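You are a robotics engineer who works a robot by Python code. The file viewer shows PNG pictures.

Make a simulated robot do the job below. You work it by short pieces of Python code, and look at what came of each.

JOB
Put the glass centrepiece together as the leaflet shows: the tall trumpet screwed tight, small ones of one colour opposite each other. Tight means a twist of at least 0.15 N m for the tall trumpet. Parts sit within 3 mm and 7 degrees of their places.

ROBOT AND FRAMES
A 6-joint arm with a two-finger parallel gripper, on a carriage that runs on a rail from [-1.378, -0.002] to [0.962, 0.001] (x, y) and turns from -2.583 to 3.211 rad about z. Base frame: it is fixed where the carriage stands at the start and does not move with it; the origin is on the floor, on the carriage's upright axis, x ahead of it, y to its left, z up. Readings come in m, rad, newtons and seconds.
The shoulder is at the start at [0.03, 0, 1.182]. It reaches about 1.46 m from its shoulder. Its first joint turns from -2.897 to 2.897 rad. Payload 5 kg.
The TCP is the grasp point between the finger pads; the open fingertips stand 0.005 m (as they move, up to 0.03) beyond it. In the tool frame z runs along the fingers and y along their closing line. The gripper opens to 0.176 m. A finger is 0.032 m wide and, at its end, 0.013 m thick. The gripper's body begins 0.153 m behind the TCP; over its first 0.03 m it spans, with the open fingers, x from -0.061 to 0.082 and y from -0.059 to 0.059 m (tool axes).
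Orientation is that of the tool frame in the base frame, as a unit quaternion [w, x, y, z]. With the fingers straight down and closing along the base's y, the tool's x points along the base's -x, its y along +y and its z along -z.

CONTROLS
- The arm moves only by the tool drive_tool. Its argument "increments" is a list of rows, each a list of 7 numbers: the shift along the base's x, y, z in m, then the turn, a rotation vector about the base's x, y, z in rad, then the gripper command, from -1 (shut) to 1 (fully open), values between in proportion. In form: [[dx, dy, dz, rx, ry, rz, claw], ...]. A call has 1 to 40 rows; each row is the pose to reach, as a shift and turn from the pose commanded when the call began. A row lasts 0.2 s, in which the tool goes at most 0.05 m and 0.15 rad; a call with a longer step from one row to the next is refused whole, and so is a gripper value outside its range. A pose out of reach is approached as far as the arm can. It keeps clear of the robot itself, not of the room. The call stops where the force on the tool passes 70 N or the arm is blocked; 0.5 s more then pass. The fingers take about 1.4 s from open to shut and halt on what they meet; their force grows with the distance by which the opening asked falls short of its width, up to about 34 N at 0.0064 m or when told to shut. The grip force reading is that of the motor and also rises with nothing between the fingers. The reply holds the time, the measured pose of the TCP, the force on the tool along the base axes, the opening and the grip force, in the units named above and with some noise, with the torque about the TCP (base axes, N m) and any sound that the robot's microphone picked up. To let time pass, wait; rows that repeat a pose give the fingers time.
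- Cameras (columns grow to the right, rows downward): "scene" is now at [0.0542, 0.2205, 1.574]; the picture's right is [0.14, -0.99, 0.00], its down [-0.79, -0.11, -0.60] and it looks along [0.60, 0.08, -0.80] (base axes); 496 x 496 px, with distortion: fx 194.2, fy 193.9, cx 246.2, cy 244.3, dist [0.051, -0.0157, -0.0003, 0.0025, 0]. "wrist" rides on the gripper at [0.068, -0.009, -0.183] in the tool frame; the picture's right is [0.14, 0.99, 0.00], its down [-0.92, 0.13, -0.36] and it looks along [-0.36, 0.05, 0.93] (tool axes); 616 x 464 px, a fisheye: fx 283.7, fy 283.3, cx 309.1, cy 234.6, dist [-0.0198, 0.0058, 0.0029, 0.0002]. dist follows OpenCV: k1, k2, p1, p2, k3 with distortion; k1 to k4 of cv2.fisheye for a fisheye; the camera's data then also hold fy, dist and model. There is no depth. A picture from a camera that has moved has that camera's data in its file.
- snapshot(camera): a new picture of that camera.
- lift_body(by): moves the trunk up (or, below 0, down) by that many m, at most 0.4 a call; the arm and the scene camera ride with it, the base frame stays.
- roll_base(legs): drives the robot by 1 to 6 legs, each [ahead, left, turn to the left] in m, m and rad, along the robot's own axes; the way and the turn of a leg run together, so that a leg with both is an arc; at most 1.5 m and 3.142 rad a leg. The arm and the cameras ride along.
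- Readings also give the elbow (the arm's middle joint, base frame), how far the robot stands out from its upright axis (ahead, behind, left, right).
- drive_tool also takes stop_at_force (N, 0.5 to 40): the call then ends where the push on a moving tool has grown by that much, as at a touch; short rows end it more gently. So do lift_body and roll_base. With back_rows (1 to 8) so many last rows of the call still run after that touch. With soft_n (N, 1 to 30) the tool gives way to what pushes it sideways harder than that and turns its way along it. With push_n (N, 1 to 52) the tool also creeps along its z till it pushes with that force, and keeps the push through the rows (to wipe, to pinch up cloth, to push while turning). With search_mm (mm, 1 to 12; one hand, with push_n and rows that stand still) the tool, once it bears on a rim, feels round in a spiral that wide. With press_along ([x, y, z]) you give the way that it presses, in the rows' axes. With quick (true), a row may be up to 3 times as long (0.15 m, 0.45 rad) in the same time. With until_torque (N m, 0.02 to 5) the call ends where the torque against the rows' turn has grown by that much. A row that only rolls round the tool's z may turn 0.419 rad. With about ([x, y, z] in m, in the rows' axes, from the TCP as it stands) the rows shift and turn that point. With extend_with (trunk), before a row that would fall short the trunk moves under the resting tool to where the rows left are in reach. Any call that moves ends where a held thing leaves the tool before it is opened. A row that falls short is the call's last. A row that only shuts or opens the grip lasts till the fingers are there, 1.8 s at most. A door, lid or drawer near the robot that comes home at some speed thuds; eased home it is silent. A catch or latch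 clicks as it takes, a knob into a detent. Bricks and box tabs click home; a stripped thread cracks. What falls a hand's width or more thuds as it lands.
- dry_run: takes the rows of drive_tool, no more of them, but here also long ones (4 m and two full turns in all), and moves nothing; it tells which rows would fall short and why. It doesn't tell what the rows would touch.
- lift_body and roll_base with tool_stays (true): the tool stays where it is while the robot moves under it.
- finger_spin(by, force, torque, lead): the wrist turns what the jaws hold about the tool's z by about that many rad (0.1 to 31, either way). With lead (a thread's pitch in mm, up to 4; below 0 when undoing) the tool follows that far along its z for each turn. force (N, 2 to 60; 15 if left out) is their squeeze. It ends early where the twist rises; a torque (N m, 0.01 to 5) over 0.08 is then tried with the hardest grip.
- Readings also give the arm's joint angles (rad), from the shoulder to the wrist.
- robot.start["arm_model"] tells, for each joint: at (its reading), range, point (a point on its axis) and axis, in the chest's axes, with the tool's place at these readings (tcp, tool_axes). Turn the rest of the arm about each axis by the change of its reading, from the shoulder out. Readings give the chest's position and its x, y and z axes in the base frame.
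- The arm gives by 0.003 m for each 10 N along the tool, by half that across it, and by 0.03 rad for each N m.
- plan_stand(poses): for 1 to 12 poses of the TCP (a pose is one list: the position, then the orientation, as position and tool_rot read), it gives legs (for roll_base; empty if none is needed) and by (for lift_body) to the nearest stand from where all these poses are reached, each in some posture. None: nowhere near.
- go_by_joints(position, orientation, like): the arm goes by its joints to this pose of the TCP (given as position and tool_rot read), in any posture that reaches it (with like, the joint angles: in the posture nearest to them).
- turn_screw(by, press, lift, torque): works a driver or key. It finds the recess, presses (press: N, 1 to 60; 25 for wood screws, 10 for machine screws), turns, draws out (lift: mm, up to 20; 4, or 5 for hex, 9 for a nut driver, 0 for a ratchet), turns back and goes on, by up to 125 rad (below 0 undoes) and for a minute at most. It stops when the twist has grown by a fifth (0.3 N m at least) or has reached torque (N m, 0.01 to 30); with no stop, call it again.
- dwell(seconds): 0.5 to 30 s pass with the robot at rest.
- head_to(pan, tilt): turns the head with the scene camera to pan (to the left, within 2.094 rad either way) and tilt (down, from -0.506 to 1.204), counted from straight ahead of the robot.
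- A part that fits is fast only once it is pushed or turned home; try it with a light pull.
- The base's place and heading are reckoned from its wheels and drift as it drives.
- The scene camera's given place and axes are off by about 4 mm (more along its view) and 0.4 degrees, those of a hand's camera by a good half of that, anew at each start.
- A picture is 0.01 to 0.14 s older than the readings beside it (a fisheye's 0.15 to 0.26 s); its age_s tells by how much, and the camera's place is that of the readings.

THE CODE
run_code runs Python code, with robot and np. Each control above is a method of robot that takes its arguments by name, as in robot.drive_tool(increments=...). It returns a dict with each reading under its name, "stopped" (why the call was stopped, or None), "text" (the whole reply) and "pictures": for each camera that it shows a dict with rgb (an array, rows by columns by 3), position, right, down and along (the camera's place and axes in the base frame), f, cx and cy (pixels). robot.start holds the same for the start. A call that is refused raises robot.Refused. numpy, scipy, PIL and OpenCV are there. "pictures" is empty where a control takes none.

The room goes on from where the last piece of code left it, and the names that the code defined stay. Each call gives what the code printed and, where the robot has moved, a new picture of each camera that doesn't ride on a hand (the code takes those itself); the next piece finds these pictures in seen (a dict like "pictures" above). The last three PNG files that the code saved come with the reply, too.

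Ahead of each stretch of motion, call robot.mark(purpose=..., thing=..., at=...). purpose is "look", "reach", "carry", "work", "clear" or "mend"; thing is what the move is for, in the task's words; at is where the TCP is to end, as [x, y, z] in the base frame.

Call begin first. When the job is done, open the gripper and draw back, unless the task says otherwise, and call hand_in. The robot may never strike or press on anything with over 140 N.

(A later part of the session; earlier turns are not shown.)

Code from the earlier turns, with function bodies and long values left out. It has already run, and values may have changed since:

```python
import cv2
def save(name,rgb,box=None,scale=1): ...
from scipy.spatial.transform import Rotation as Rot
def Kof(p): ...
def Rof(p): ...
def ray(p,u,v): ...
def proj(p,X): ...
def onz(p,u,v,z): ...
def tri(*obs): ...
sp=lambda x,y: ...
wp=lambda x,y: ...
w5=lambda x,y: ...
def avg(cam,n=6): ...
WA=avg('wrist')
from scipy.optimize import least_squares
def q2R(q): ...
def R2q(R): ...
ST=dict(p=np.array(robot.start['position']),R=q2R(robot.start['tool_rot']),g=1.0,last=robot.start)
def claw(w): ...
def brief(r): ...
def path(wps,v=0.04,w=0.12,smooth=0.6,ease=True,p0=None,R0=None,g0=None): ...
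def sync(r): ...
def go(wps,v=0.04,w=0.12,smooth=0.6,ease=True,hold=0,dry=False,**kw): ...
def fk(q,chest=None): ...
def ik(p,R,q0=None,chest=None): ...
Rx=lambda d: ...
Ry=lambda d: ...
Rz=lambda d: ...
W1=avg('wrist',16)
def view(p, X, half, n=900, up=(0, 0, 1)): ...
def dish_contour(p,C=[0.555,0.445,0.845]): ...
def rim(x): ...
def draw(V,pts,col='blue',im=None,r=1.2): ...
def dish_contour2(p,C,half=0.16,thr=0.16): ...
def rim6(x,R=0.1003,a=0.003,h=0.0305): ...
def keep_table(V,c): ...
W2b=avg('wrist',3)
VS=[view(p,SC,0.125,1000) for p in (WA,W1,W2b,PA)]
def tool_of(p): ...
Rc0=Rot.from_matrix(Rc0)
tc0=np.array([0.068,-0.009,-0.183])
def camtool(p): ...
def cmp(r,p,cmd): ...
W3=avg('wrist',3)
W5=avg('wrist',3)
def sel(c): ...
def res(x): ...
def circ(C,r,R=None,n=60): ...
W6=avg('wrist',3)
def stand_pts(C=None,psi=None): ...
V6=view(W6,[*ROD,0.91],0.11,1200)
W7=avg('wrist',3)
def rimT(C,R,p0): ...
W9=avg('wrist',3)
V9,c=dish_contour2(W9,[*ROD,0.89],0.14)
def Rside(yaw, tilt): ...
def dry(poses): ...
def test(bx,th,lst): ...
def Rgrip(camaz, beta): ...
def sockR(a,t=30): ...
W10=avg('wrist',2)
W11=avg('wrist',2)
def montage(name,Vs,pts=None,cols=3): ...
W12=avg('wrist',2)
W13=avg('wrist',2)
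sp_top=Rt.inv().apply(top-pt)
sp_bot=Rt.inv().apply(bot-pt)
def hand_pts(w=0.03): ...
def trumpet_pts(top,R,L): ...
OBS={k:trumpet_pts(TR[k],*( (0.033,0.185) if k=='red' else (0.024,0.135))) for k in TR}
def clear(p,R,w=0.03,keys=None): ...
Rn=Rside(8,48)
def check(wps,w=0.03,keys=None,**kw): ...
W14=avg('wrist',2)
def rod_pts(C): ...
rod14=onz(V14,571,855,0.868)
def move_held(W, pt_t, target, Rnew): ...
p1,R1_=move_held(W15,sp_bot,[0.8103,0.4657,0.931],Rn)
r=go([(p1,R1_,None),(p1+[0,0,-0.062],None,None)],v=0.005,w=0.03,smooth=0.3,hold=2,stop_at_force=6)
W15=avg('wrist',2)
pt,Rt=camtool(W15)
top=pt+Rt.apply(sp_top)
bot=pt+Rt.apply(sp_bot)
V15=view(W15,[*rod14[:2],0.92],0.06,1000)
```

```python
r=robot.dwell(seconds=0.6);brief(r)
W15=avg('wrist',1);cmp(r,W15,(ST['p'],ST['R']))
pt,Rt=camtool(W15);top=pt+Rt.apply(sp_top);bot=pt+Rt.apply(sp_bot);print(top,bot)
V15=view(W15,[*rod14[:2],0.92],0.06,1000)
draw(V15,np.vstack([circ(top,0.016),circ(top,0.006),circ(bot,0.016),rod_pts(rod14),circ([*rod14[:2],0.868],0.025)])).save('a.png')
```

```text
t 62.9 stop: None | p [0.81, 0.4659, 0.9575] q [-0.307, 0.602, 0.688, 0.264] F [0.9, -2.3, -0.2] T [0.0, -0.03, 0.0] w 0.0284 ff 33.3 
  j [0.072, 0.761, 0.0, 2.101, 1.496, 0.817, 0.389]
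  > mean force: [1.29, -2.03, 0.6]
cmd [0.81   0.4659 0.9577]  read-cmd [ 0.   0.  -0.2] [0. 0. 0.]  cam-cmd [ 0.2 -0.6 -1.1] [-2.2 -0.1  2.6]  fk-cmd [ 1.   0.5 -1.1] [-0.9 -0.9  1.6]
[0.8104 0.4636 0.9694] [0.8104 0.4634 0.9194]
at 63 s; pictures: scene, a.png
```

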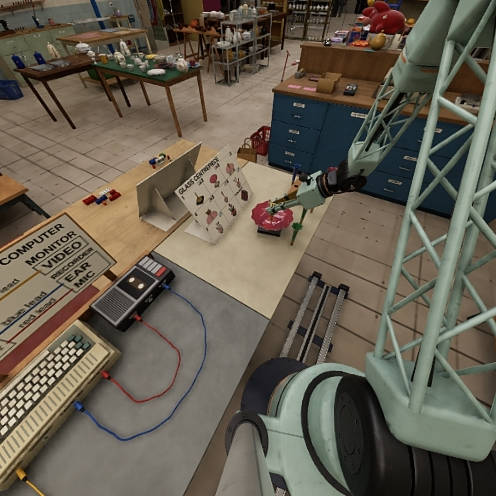

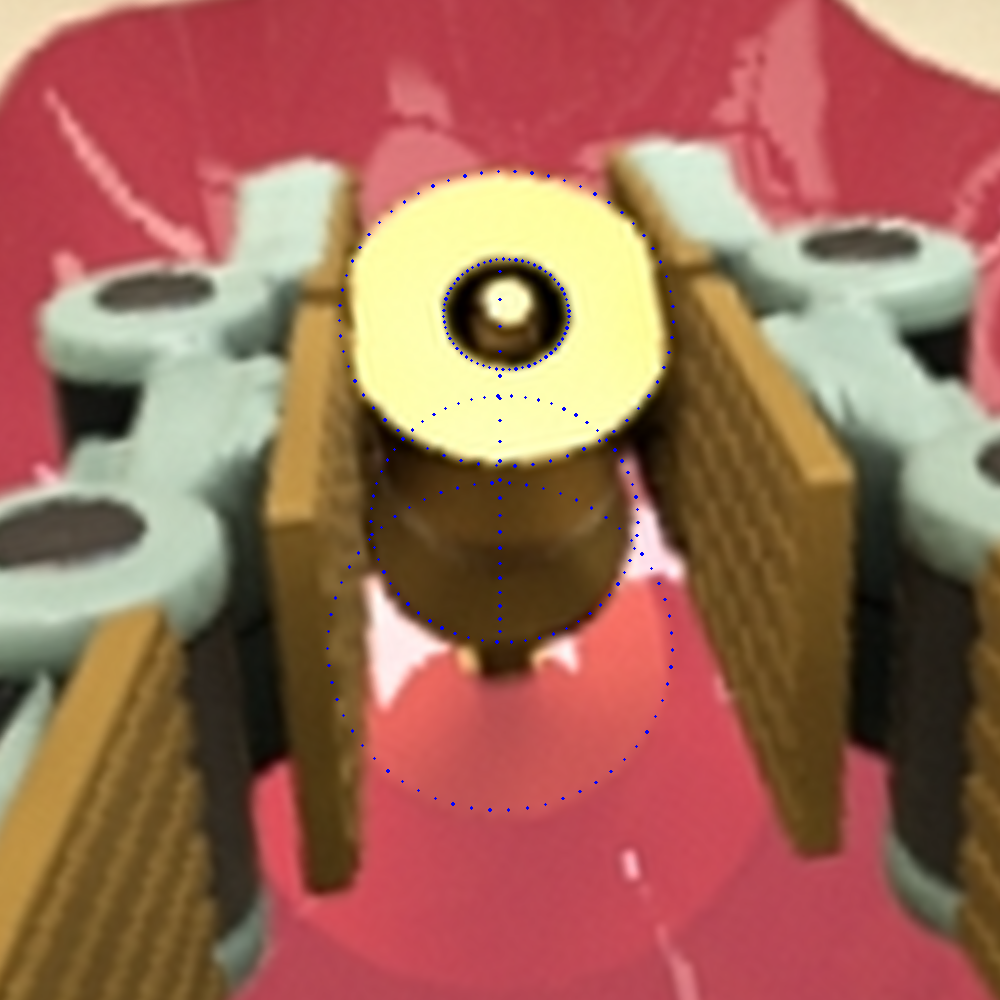

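```python
p1=ST['p']+[0.0004,-0.0007,0]
r=go([(p1,None,None),(p1+[0,0,-0.051],None,None)],v=0.004,smooth=0.2,hold=2,stop_at_force=7)
W15=avg('wrist',1);cmp(r,W15,(ST['p'],ST['R']))
pt,Rt=camtool(W15);top=pt+Rt.apply(sp_top);bot=pt+Rt.apply(sp_bot);print(top,bot)
V15=view(W15,[*rod14[:2],0.92],0.06,1000)
draw(V15,np.vstack([circ(top,0.016),circ(top,0.006),circ(bot,0.016),rod_pts(rod14),circ([*rod14[:2],0.868],0.025)])).save('a.png')
```

```text
t 66.4 stop: stopped in row 15: the force on the tool changed by as much as was asked; the commanded pose now lies on the row's line, as far along as the tool got | p [0.81, 0.4645, 0.9149] q [-0.308, 0.601, 0.688, 0.265] F [0.3, -0.3, 0.1] T [0.1, -0.1, -0.01] w 0.0284 ff 33.5 
  j [0.073, 0.827, 0.0, 2.1, 1.557, 0.815, 0.298]
  > joints allow a turn about the tool's z of: [2.618, -3.316]
  > stopped in row 15: the force on the tool changed by as much as was asked; the commanded pose now lies on the row's line, as far along as the tool got
cmd [0.81   0.4645 0.9149]  read-cmd [0. 0. 0.] [0. 0. 0.]  cam-cmd [ 0.4  1.8 -1.1] [-5.2 -3.2  1.5]  fk-cmd [ 0.4  1.3 -1.2] [-3.4 -1.5  0.8]
[0.8106 0.4646 0.9266] [0.8107 0.4645 0.8766]
at 66 s; pictures: scene, a.png
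```

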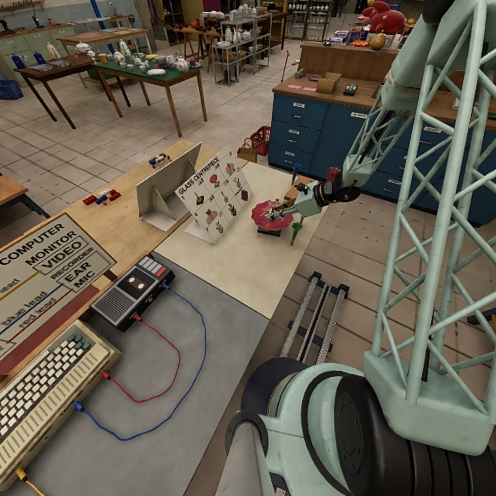

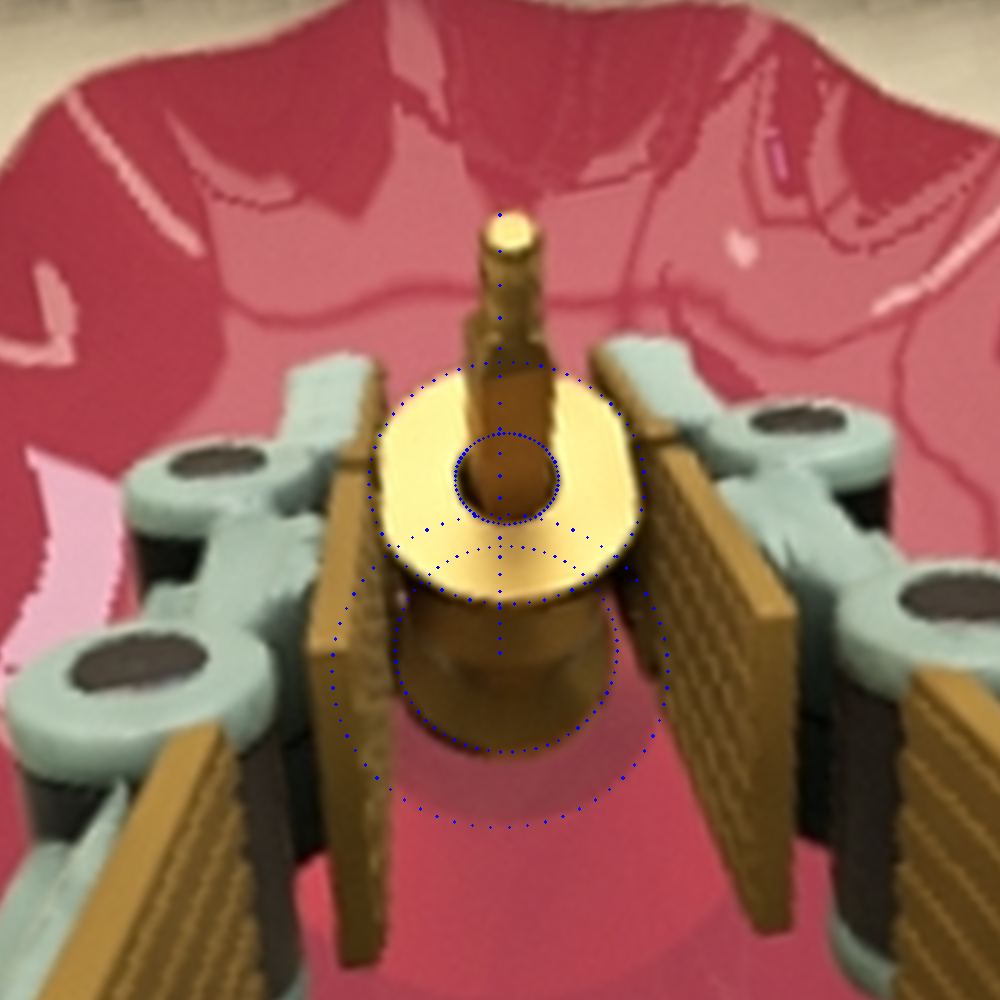

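```python
ROD3=np.array([0.8105,0.4643])
OBS['dish']=np.vstack([circ([*ROD3,z],rr,n=120) for rr,z in((0.104,0.904),(0.09,0.894),(0.07,0.883),(0.05,0.876))])
OBS['rod']=np.vstack([circ([*ROD3,z],0.005,n=8) for z in np.linspace(0.925,0.975,10)])
g=np.array([[a,b] for a in np.linspace(0,1,40) for b in np.linspace(0,1,30)])
ltop=tri(sp(90,450),(W1,616-1-(393+.5)/2.4+.5,(202+.5)/2.4-.5));print(ltop)
OBS['leaflet']=np.array([0.568,0.639,0.822])+g[:,:1]*np.array([0.419,0.031,0])+g[:,1:]*(ltop[0]-np.array([0.572,0.642,0.822]))
robot.mark(purpose='clear',thing='brass spacer',at=[float(ST['p'][0]),float(ST['p'][1]),1.02])
r=go([(ST['p']+[0,0,-0.0003],None,claw(0.052))],hold=1)
HUB=np.array([0.957,0.513,0.853])
Rh=Rside(90,20.5)
wps=[(ST['p']+[0,-0.005,0.11],None,claw(0.06)),([0.935,0.505,1.02],Rside(80,24),claw(0.115)),(HUB+[0,0,0.085],Rh,claw(0.115))]
m=check(wps,w=0.06,v=0.035);m2=check(wps,w=0.115,v=0.035)
```

```text
(array([0.5609, 0.7933, 1.0835]), [0.0014, 0.0014])
t 67.3 stop: None | p [0.8117, 0.4672, 0.9159] q [-0.308, 0.601, 0.688, 0.265] F [0.1, -0.1, -0.7] T [0.02, -0.02, 0.04] w 0.0515 ff 0.1 
  j [0.072, 0.827, 0.0, 2.098, 1.557, 0.815, 0.3]
  > joints allow a turn about the tool's z of: [2.618, -3.316]
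19 {'g1': 0.023, 'g2': 0.024, 'b1': 0.106, 'red': 0.145, 'b2': 0.136, 'dish': 0.021, 'rod': 0.017, 'leaflet': 0.138} every row is in reach
19 {'g1': 0.023, 'g2': 0.024, 'b1': 0.08, 'red': 0.137, 'b2': 0.136, 'dish': 0.012, 'rod': 0.02, 'leaflet': 0.114} every row is in reach
at 67 s; pictures: scene
```

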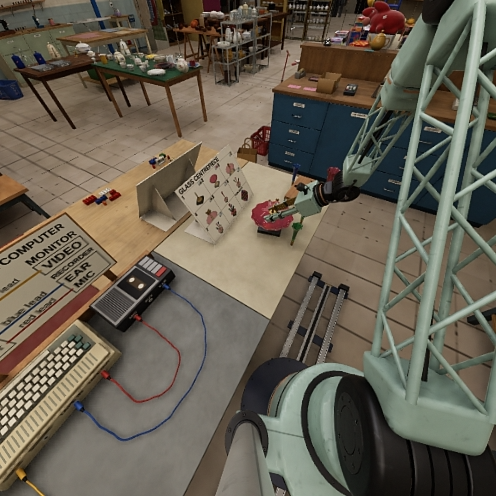

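```python
W16=avg('wrist',1)
robot.mark(purpose='reach',thing='trumpet holder',at=[0.957,0.513,0.848])
r=go(wps,v=0.035,hold=2)
W17=avg('wrist',2);cmp(r,W17,(ST['p'],ST['R']));print(W17['position'])
V17=view(W17,HUB,0.065,1300,up=(-1,0,0))
save('a.png',V17['rgb']);save('b.png',W17['rgb'],None,2)
```

```text
t 71.7 stop: None | p [0.9578, 0.5165, 0.9382] q [-0.176, -0.001, 0.984, 0.003] F [-0.5, 0.4, -0.4] T [-0.04, 0.04, 0.01] w 0.1158 ff 0.0 
  j [-0.134, 1.014, 0.0, 1.178, 0.19, 1.262, 0.445]
  > mean force: [0.37, 0.04, -0.83]
  > joints allow a turn about the tool's z of: [2.443, -3.316]
cmd [0.957 0.513 0.938]  read-cmd [0.8 3.5 0.2] [ 6.3 -3.8  0.9]  cam-cmd [2.5 2.8 0.2] [ 5.3 -4.3  0.5]  fk-cmd [ 1.5  1.2 -1.5] [ 4.4 -2.8  2.1]
[0.9591 0.5058 1.1334]
at 72 s; pictures: scene, a.png, b.png
```

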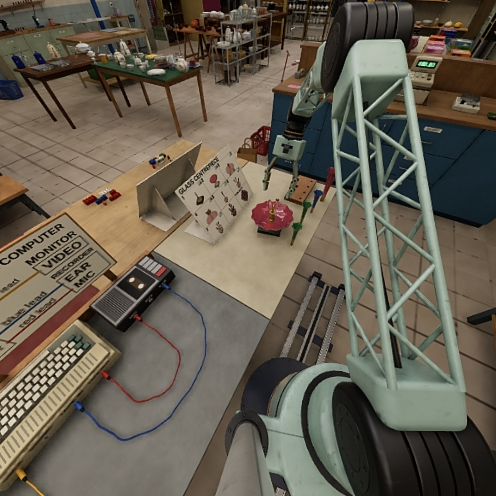

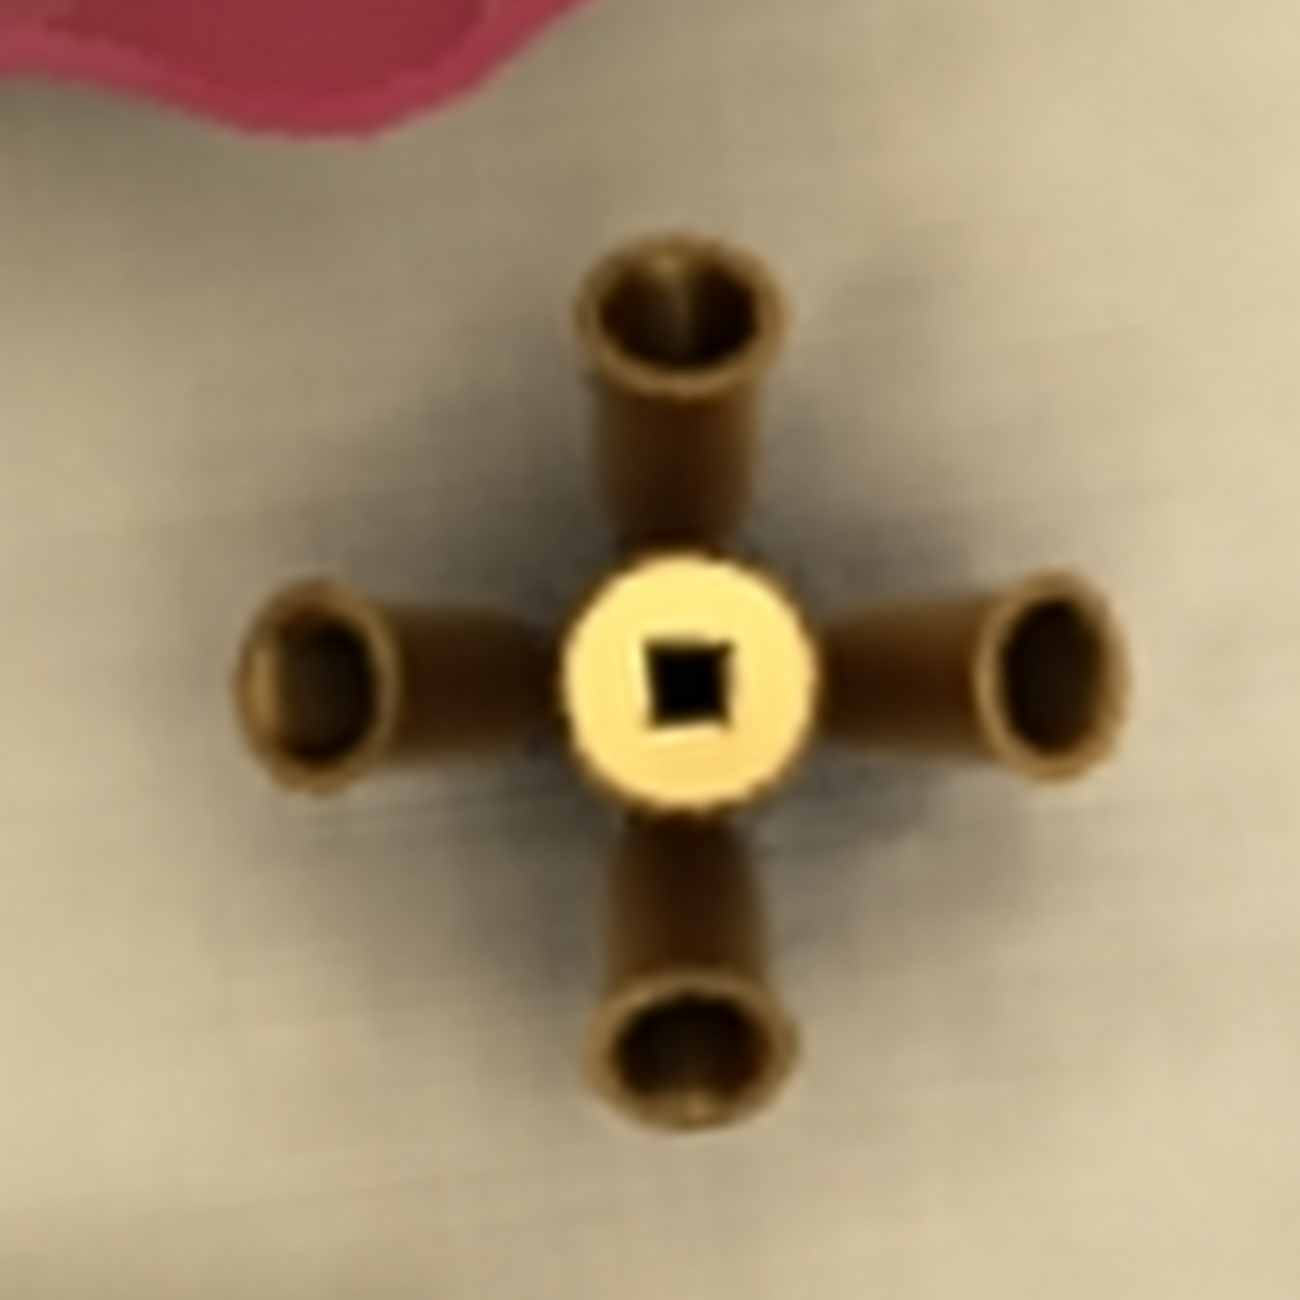

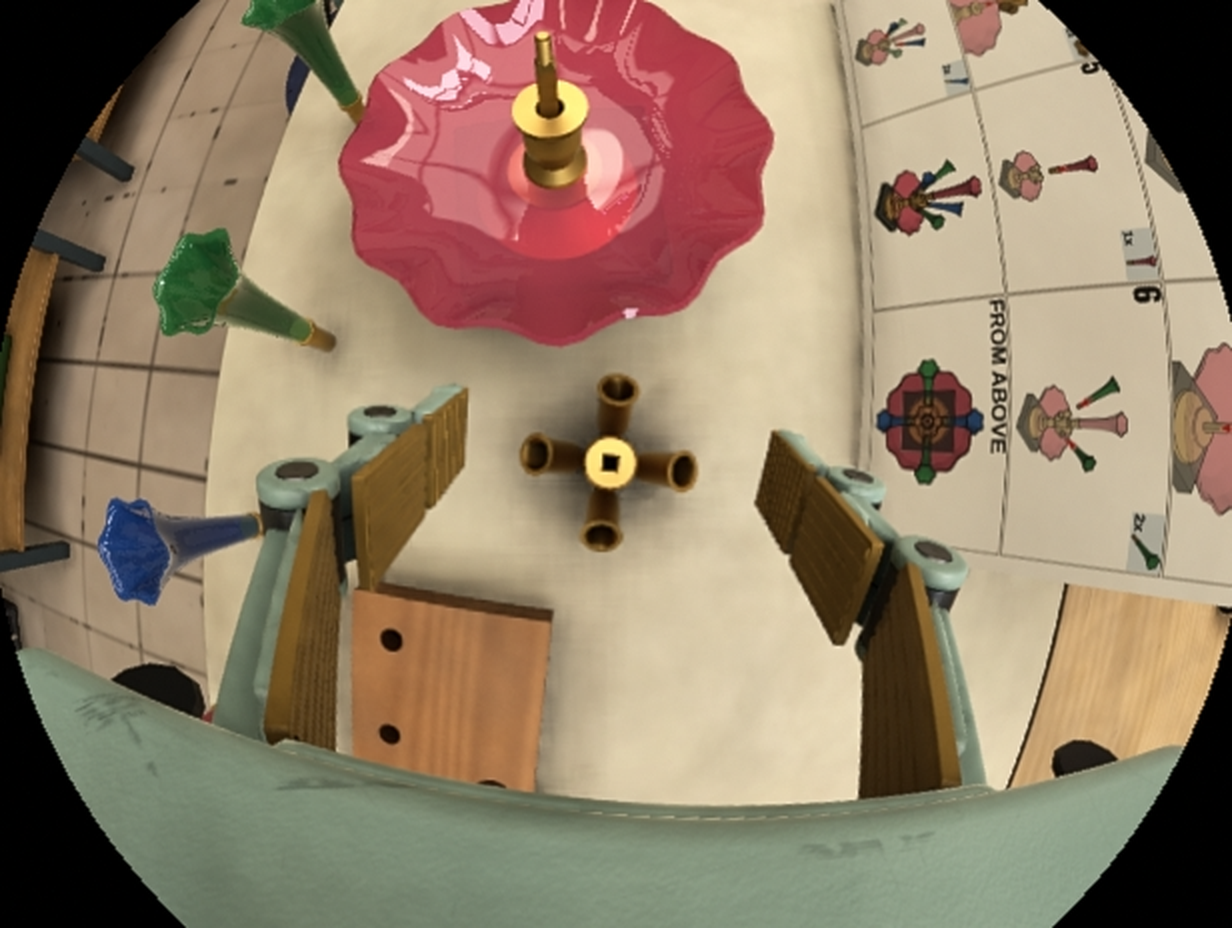

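```python
HUB=onz(V17,689,683,0.853);print(HUB)
mo=[onz(V17,*q,0.8475) for q in ((693,1051),(1053,676),(682,315),(319,687))];print(np.array(mo)-HUB)
print('yaw',np.degrees(np.arctan2(*(mo[0]-mo[2])[[1,0]])),np.degrees(np.arctan2(*(mo[1]-mo[3])[[1,0]]))-90)
def spider_pts(C,R,al=33,rm=0.0375,dz=-0.0058,body=True):
    P=[circ([0,0,0],0.013,n=30),np.array([[a,b,0] for t in np.linspace(-1,1,5) for a,b in((t,1),(t,-1),(1,t),(-1,t))])*0.0044]
    for a in (0,90,180,270):
        Rr=Rz(a)*Ry(al);c=Rz(a).apply([rm,0,dz]);P.append(circ(c,0.0105,Rr,24))
        if body: P.append(c+np.linspace(-0.028,0.02,13)[:,None]*Rr.apply([0,0,1]))
    return np.array(C)+R.apply(np.vstack(P))
Vs_=[];ims=[]
for p,C in ((W1,[0.9618,0.5165,0.8536]),(W10,[0.960,0.5165,0.8536]),(W11,HUB),(WA,[0.9618,0.5165,0.8536]),(W16,HUB),(W17,HUB)):
    V=view(p,np.array(C)-[0,0,0.012],0.055,660,up=(0,0,1) if p is not W17 else (-1,0,0));Vs_.append(V);ims.append(np.array(draw(V,spider_pts(C,Rz(0.8)),r=1.5)))
save('a.png',np.vstack([np.hstack(ims[:3]),np.hstack(ims[3:])]))
V=view(W17,[*ROD3,0.92],0.05,900);draw(V,np.vstack([rod_pts(ROD3),circ([*ROD3,0.924],0.016),circ([*ROD3,0.874],0.016)])).save('b.png');V17r=V
```

```text
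[0.9603 0.5169 0.853 ]
[[ 0.0375  0.0006 -0.0055]
 [-0.0007  0.0375 -0.0055]
 [-0.0375 -0.0005 -0.0055]
 [ 0.0004 -0.0374 -0.0055]]
yaw 0.8511481388111627 0.852473420849492
at 72 s; pictures: a.png, b.png
```

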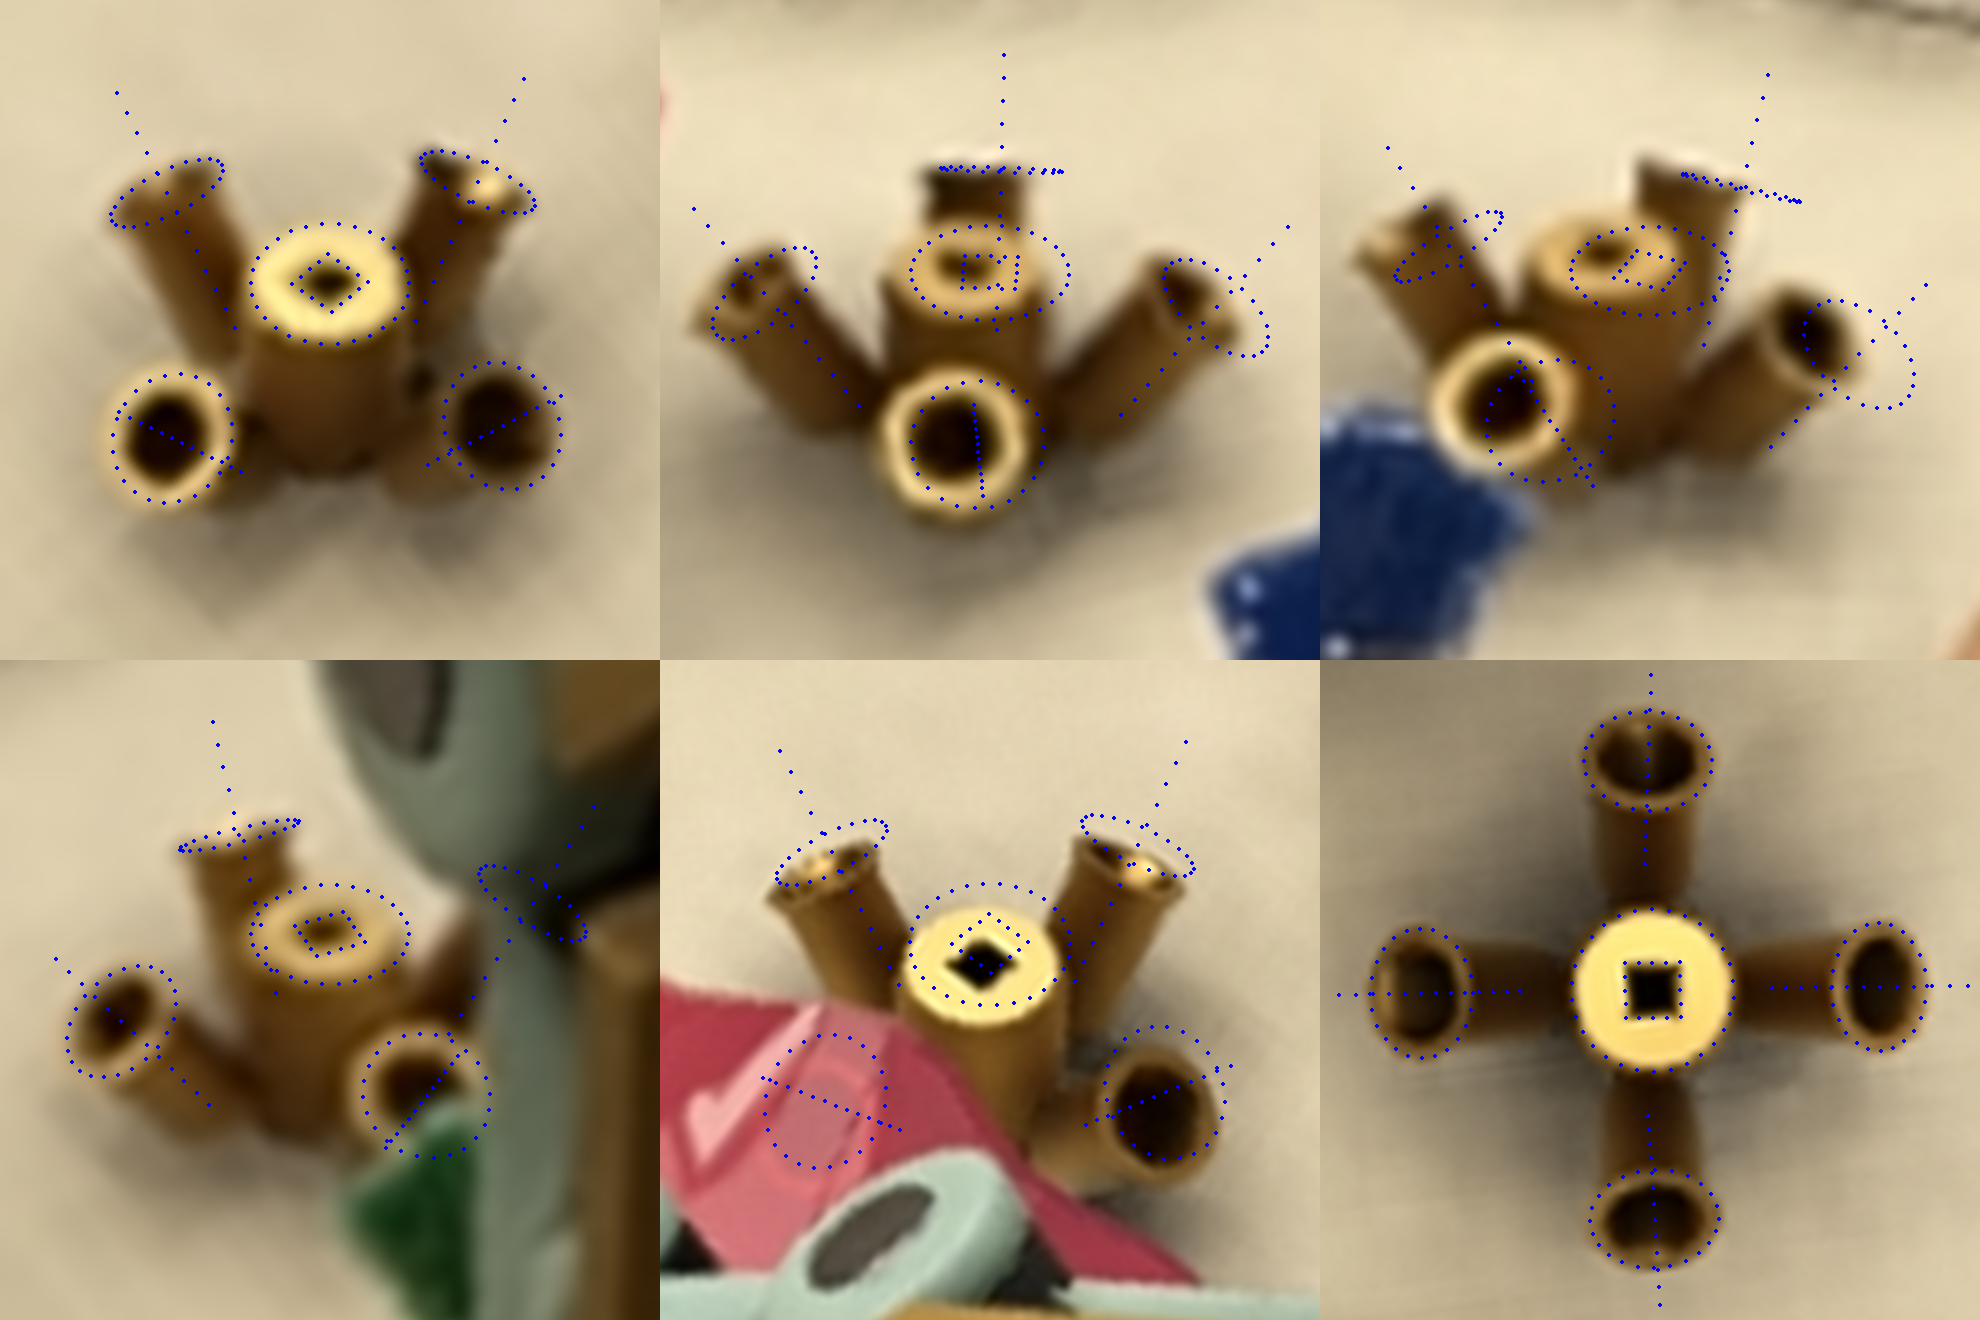

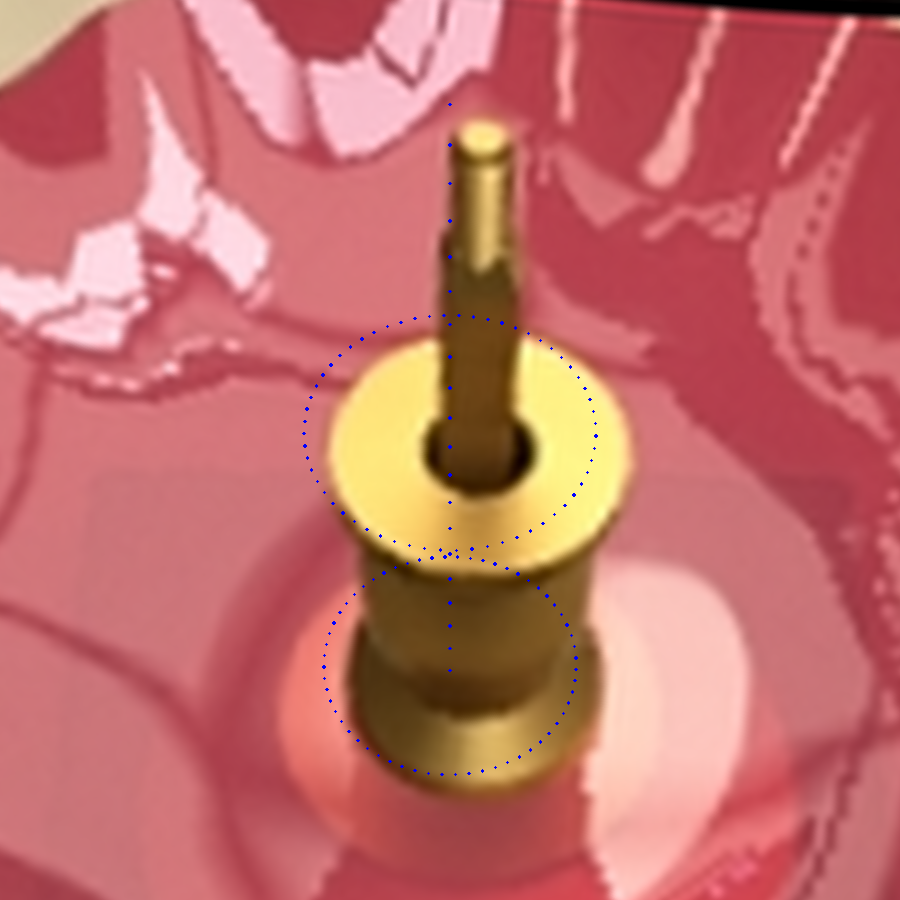

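```python
VW=dict(WA=(WA,0),W1=(W1,0),W2b=(W2b,0),W3=(W3,0),W5=(W5,0),W6=(W6,0),W7=(W7,0),W9=(W9,0),W10=(W10,0),W11=(W11,1),W12=(W12,1),W13=(W13,1),W14=(W14,1),W16=(W16,1),W17=(W17,1))
def rays_cam(p,uv):
    x=(uv[:,0]-p['cx'])/p['f'];y=(uv[:,1]-p['cy'])/p['fy'];td=np.hypot(x,y);t=td.copy();k=p['dist']
    for i in range(15): t=td/(1+k[0]*t**2+k[1]*t**4+k[2]*t**6+k[3]*t**8)
    return np.stack([x/td*np.sin(t),y/td*np.sin(t),np.cos(t)],1)
sift=cv2.SIFT_create(4000,contrastThreshold=0.02);FE={}
def feats(k):
    p=VW[k][0];g=cv2.cvtColor(np.asarray(p['rgb']).astype(np.uint8),cv2.COLOR_RGB2GRAY);g2=cv2.resize(g,None,fx=2,fy=2,interpolation=cv2.INTER_CUBIC)
    m=np.zeros_like(g2);cv2.circle(m,(618,469),605,255,-1);m[740:]=0
    kp,de=sift.detectAndCompute(g2,m);uv=(np.array([q.pt for q in kp])-0.25+.5)/2-.5
    de=np.sqrt(de/de.sum(1,keepdims=True));FE[k]=(uv,de,rays_cam(p,uv),np.array([q.size for q in kp]))
bf=cv2.BFMatcher();PAIRS={}
def epi(ca,Ra,cb,Rb,da,db):
    A=da@Ra.T;B=db@Rb.T;t=cb-ca;t=t/np.linalg.norm(t);n1=np.cross(t,A);n2=np.cross(t,B)
    return (n1*B).sum(1)/np.sqrt((n1**2).sum(1)+(n2**2).sum(1))*283
def match_all():
    ks=list(VW)
    for k in ks:
        if k not in FE: feats(k)
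    for i,a in enumerate(ks):
        for b in ks[i+1:]:
            if (a,b) in PAIRS: continue
            pa,pb=VW[a][0],VW[b][0]
            if np.linalg.norm(pa['position']-pb['position'])<0.06: continue
            mm=[m for m,n in bf.knnMatch(FE[a][1],FE[b][1],k=2) if m.distance<0.75*n.distance]
            ia=np.array([m.queryIdx for m in mm],int);ib=np.array([m.trainIdx for m in mm],int)
            ok=(np.linalg.norm(FE[a][0][ia]-FE[b][0][ib],axis=1)>6)&(FE[a][3][ia]<16)
            e=epi(pa['position'],Rof(pa),pb['position'],Rof(pb),FE[a][2][ia],FE[b][2][ib]);ok&=abs(e)<3.5
            PAIRS[a,b]=(FE[a][2][ia[ok]],FE[b][2][ib[ok]])
match_all()
print({k:sum(len(v[0]) for kk,v in PAIRS.items() if k in kk) for k in VW})
print({k:len(v[0]) for k,v in PAIRS.items() if 'W17' in k})
def BA(verbose=True):
    ks=list(VW);n=len(ks)
    def poses(x):
        out={}
        for i,k in enumerate(ks):
            p,ep=VW[k];pt,Rt=camtool(p);e=x[9+6*i:15+6*i]
            Rt2=Rot.from_rotvec(e[3:])*Rt;c=pt+e[:3]+Rt2.apply(tc0+x[:3]);R=Rt2*Rot.from_rotvec(x[3:6])*Rc0
            if ep==0:
                T=Rot.from_rotvec([0,0,x[8]]);c=T.apply(c-[.8,.4,0])+[.8+x[6],.4+x[7],0];R=T*R
            out[k]=(c,R.as_matrix())
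        return out
    sig=np.r_[[.0025]*3,[.004]*3,.004,.004,.004,np.tile([.0008]*3+[.0015]*3,n)]
    def f(z):
        x=z*sig;ps=poses(x);rr=[]
        for (a,b),(da,db) in PAIRS.items():
            if len(da)>=5:
                e=epi(*ps[a],*ps[b],da,db)/0.3;rr.append(0.6*np.sign(e)*np.sqrt(np.log1p(e**2)))
        return np.r_[np.concatenate(rr),z]
    s=least_squares(f,np.zeros(len(sig)),max_nfev=30);x=s.x*sig;C=np.sqrt(np.diag(np.linalg.inv(s.jac.T@s.jac)))*sig
    print('handeye mm',x[:3]*1e3,'+-',C[:3]*1e3,'mrad',x[3:6]*1e3,'+-',C[3:6]*1e3,'drift',x[6:9]*1e3)
    if verbose:
        for i,k in enumerate(ks): print(k,(x[9+6*i:15+6*i]*1e3).round(1))
    return x,poses(x)
xba,PB=BA()
```

```text
{'WA': 1153, 'W1': 2279, 'W2b': 1931, 'W3': 2070, 'W5': 1896, 'W6': 1587, 'W7': 1649, 'W9': 2431, 'W10': 2085, 'W11': 1715, 'W12': 793, 'W13': 629, 'W14': 2385, 'W16': 1364, 'W17': 907}
{('WA', 'W17'): 92, ('W1', 'W17'): 81, ('W2b', 'W17'): 21, ('W3', 'W17'): 31, ('W5', 'W17'): 1, ('W6', 'W17'): 19, ('W7', 'W17'): 23, ('W9', 'W17'): 74, ('W10', 'W17'): 87, ('W11', 'W17'): 67, ('W12', 'W17'): 9, ('W13', 'W17'): 9, ('W14', 'W17'): 153, ('W16', 'W17'): 240}
handeye mm [2.0994 0.2534 3.1373] +- [0.5048 0.4446 0.792 ] mrad [-2.9913  0.7643 -4.295 ] +- [0.6462 0.6438 0.9642] drift [-0.14    0.8239 -0.4012]
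WA [ 0.1 -0.  -0.4  1.5 -1.3 -0.7]
W1 [-1.2 -1.4  0.2 -4.2  1.5  0.6]
W2b [-0.2  0.3  0.4  1.9  0.1 -0.4]
W3 [ 0.2  0.9 -0.3  2.5 -1.9  0.8]
W5 [ 0.3  0.1  0.7 -6.4 -1.   7.2]
W6 [ 0.2 -0.6  0.1  3.3  0.7 -1.3]
W7 [ 1.1  0.4 -1.   0.1 -0.8 -0.3]
W9 [ 0.6  0.4 -0.   1.2 -0.8 -3.8]
W10 [-1.1 -0.  -0.8 -1.4  2.7 -0.9]
W11 [ 0.8 -0.1  0.1 -0.6  0.8 -2.2]
W12 [-0.2 -0.6 -0.9  0.  -0.5 -0.1]
W13 [ 1.   0.9  0.6 -1.  -0.3 -0.1]
W14 [-0.2 -0.7  0.7  1.  -1.5 -1.2]
W16 [-0.1  0.2  0.8 -0.2 -0.6 -0.4]
W17 [-1.3  0.2 -0.3 -1.3  2.1  2.1]
at 72 s; pictures: none, as the robot has not moved
```

```python
HE=np.array([0.0021,0.0000,0.0028,-0.0025,0.0008,-0.004])
def cal(p):
    pt,Rt=camtool(p);q=dict(p);R=(Rt*Rot.from_rotvec(HE[3:])*Rc0).as_matrix()
    q.update(position=pt+Rt.apply(tc0+HE[:3]),right=R[:,0],down=R[:,1],along=R[:,2],pt=pt,Rt=Rt,raw=p);return q
def baview(k):
    q=dict(VW[k][0]);c,R=PB[k];q.update(position=c,right=R[:,0],down=R[:,1],along=R[:,2]);return q
def shot(n=2):
    q=cal(avg('wrist',n));cmp(ST['last'],q['raw'],(ST['p'],ST['R']));return q
def re(V,p,q,u,v):  # pixel of virtual view V of raw picture p -> observation in corrected picture q
    o,d=ray(V,u,v);return (q,*proj(p,o+d)[0])
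B={k:baview(k) for k in VW}
print('hub',tri(re(Vs_[0],W1,B['W1'],329,283),re(Vs_[1],W10,B['W10'],305,265),re(Vs_[2],W11,B['W11'],286,254),re(Vs_[3],WA,B['WA'],325,271),re(Vs_[4],W16,B['W16'],322,304),re(V17,W17,B['W17'],689,683)))
print('tip',tri(re(VS[0],WA,B['WA'],494,234),re(VS[1],W1,B['W1'],496,303),re(V9,W9,B['W9'],489,201),re(V17r,W17,B['W17'],483,135)))
print('seat',tri(re(VS[0],WA,B['WA'],497,568),re(VS[1],W1,B['W1'],497,546),re(VS[2],W2b,B['W2b'],506,592),re(V6,W6,B['W6'],590,769)))
cA=tri(re(VS[0],WA,B['WA'],217,590),re(VS[1],W1,B['W1'],206,600),re(VS[2],W2b,B['W2b'],190,731),re(V6,W6,B['W6'],268,748));print(cA)
print('table',tri(re(VS[1],W1,B['W1'],498,906),re(VS[2],W2b,B['W2b'],590,901),re(V9,W9,B['W9'],339,874)))
cs=[onz(*re(V6,W6,B['W6'],*q),cA[0][2]) for q in ((268,748),(741,643),(963,998),(388,1152))]
print([np.degrees(np.arctan2(*(cs[(i+1)%4]-cs[i])[[1,0]]))%90 for i in range(4)])
c17=cal(W17);print('hub from here',onz(*re(V17,W17,c17,689,683),0.852))
o,d=ray(*re(V17r,W17,B['W17'],480,453));print('spacer top',o+d*(0.8135-o[0])/d[0])
```

```text
hub (array([0.9559, 0.5181, 0.8558]), [0.0006, 0.0005, 0.0004, 0.0002, 0.0001, 0.0004])
tip (array([0.8101, 0.4685, 0.9731]), [0.0005, 0.0002, 0.0004, 0.0004])
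seat (array([0.8107, 0.4688, 0.8685]), [0.0001, 0.0002, 0.0002, 0.0003])
(array([0.7417, 0.5083, 0.8387]), [0.0011, 0.0003, 0.0006, 0.0014])
table (array([0.7708, 0.3993, 0.8212]), [0.0002, 0.0001, 0.0001])
[np.float64(15.159651971529895), np.float64(15.72616784783827), np.float64(14.25984015475845), np.float64(15.804446380126464)]
hub from here [0.9571 0.5179 0.852 ]
spacer top [0.8135 0.4702 0.929 ]
at 72 s; pictures: none, as the robot has not moved
```

```python
RODC=np.array([0.8105,0.4687]);ZT=0.8212;PSI=15.3
for k in('dish','rod'): OBS[k][:,:2]+=RODC-ROD3
HUB=onz(*re(V17,W17,c17,689,683),0.8558)
def cmd_for(c,pt_t,target,Rnew):
    return ST['p']+(np.array(target)-Rnew.apply(pt_t))-c['pt'],(Rnew*c['Rt'].inv())*ST['R']
Rh=Rside(90.85,21.3)
gp,Rg=cmd_for(c17,[0,0,0],HUB+[0,0,0.0003],Rh)
wps=[(gp+[0,0,0.04],Rg,claw(0.106)),(gp,Rg,claw(0.106))]
m=check(wps,w=0.106,v=0.02);assert min(m.values())>0.008
r=go(wps,v=0.02)
r=go([(None,None,-1)],hold=2)
C18=shot()
V18=view(C18,HUB,0.06,1100,up=(-1,0,0));draw(V18,spider_pts(HUB,Rz(0.85),body=False),r=1.5).save('a.png')
```

```text
7 {'g1': 0.184, 'g2': 0.069, 'b1': 0.08, 'red': 0.131, 'b2': 0.09, 'dish': 0.018, 'rod': 0.118, 'leaflet': 0.074} every row is in reach
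t 73.6 stop: None | p [0.9559, 0.5165, 0.8567] q [-0.185, -0.01, 0.983, -0.003] F [-0.5, 0.4, -0.4] T [0.06, -0.01, 0.0] w 0.1074 ff 0.0 
  j [-0.14, 1.105, 0.0, 1.164, 0.192, 1.206, 0.422]
  > joints allow a turn about the tool's z of: [2.443, -3.316]
t 74.7 stop: None | p [0.9552, 0.5164, 0.8562] q [-0.185, -0.009, 0.983, -0.003] F [-0.8, 0.3, 3.1] T [0.01, -0.01, 0.02] w 0.0908 ff 32.9 
  j [-0.138, 1.103, 0.0, 1.166, 0.192, 1.206, 0.421]
  > mean force: [-0.25, 0.09, 1.53]
  > joints allow a turn about the tool's z of: [2.443, -3.316]
cmd [0.9545 0.5149 0.8559]  read-cmd [0.7 1.5 0.3] [ 2.8 -4.   4.4]  cam-cmd [ 1.3  2.2 -0.2] [ 1.5 -3.9  4.6]  fk-cmd [ 1.3  1.2 -0.4] [ 3.1 -4.7  4.4]
at 75 s; pictures: scene, a.png
```

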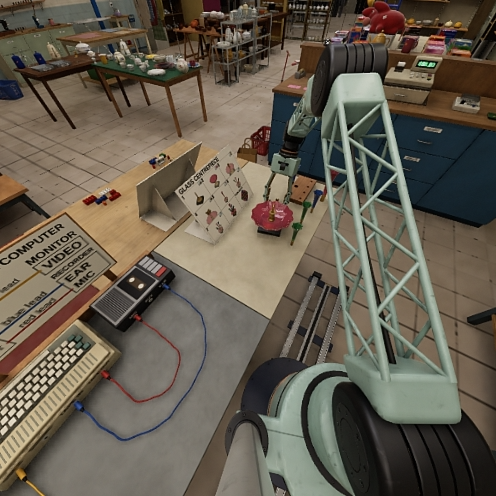

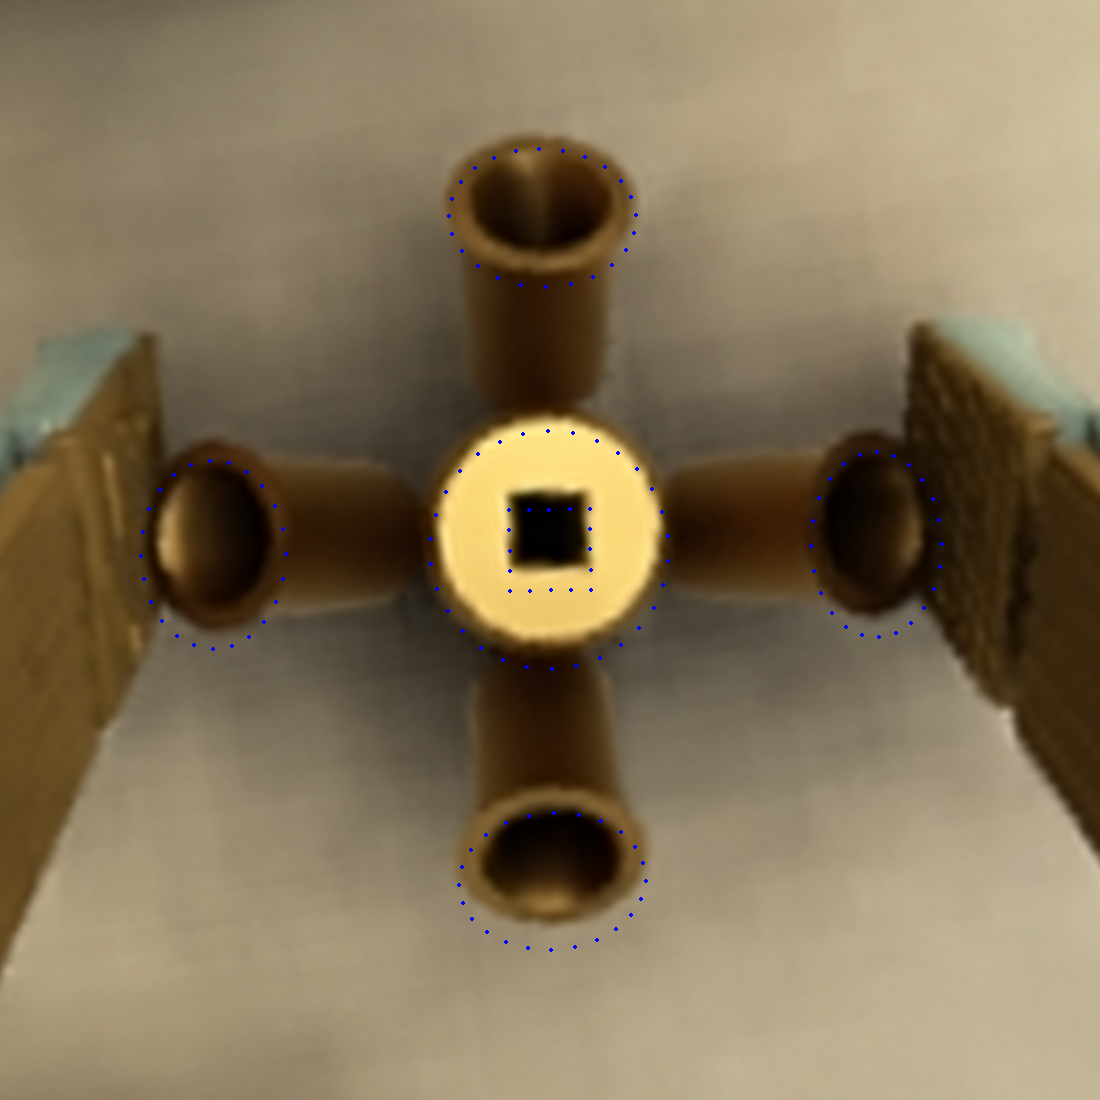

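```python
hub=onz(V18,549,530,0.8558)
hub_t=C18['Rt'].inv().apply(hub-C18['pt']);Rsp_t=C18['Rt'].inv()*Rz(0.9)
Rn=Rz(PSI)*Rsp_t.inv()
tp,tR=cmd_for(C18,hub_t,[*RODC,1.020],Rn)
robot.mark(purpose='carry',thing='trumpet holder',at=[float(RODC[0]),float(RODC[1]),0.96])
p0=ST['p']
wps=[(p0+[0.002,0,0.1],None,None),([0.90,0.497,1.035],None,None),(tp+[0,0,0.012],tR,None),(tp,tR,None)]
wps[1]=(wps[1][0],Rz(6)*ST['R'],None)
r=go(wps,v=0.025,smooth=0.7,hold=2)
C19=shot()
hub=C19['pt']+C19['Rt'].apply(hub_t);print(hub,C19['position'])
V19=view(C19,hub,0.055,1000,up=Rz(PSI).apply((-1,0,0)));V19h=view(C19,hub,0.015,1000,up=Rz(PSI).apply((-1,0,0)))
sq=np.array([[a,b,0] for t in np.linspace(-1,1,9) for a,b in((t,1),(t,-1),(1,t),(-1,t))])
Rw=C19['Rt']*Rsp_t
im=draw(V19h,np.vstack([spider_pts(hub,Rw,body=False),hub+Rw.apply(sq*0.0044+[0,0,-0.0346])]),r=2);im=draw(V19h,circ([*RODC,0.9731],0.0025),'red',im,2)
save('a.png',np.hstack([np.array(draw(V19,spider_pts(hub,Rw,body=False),r=1.5)),np.array(im)]))
```

```text
t 78.2 stop: None | p [0.8098, 0.468, 1.0194] q [-0.185, -0.131, 0.974, -0.026] F [1.3, -0.1, -1.6] T [-0.01, 0.03, 0.01] w 0.0908 ff 33.4 
  j [-0.208, 0.764, 0.0, 1.564, 0.134, 1.173, 0.269]
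  > mean force: [-0.1, 0.18, -1.54]
  > joints allow a turn about the tool's z of: [2.618, -3.142]
cmd [0.8102 0.4662 1.0201]  read-cmd [-0.4  1.8 -0.7] [3.1 0.5 2. ]  cam-cmd [ 0.6  1.1 -0.4] [ 4.1  2.  -0.5]  fk-cmd [ 0.5  1.9 -1.5] [ 4.6  1.2 -0.8]
[0.8098 0.4677 1.0199] [0.8143 0.4591 1.2131]
at 78 s; pictures: scene, a.png
```

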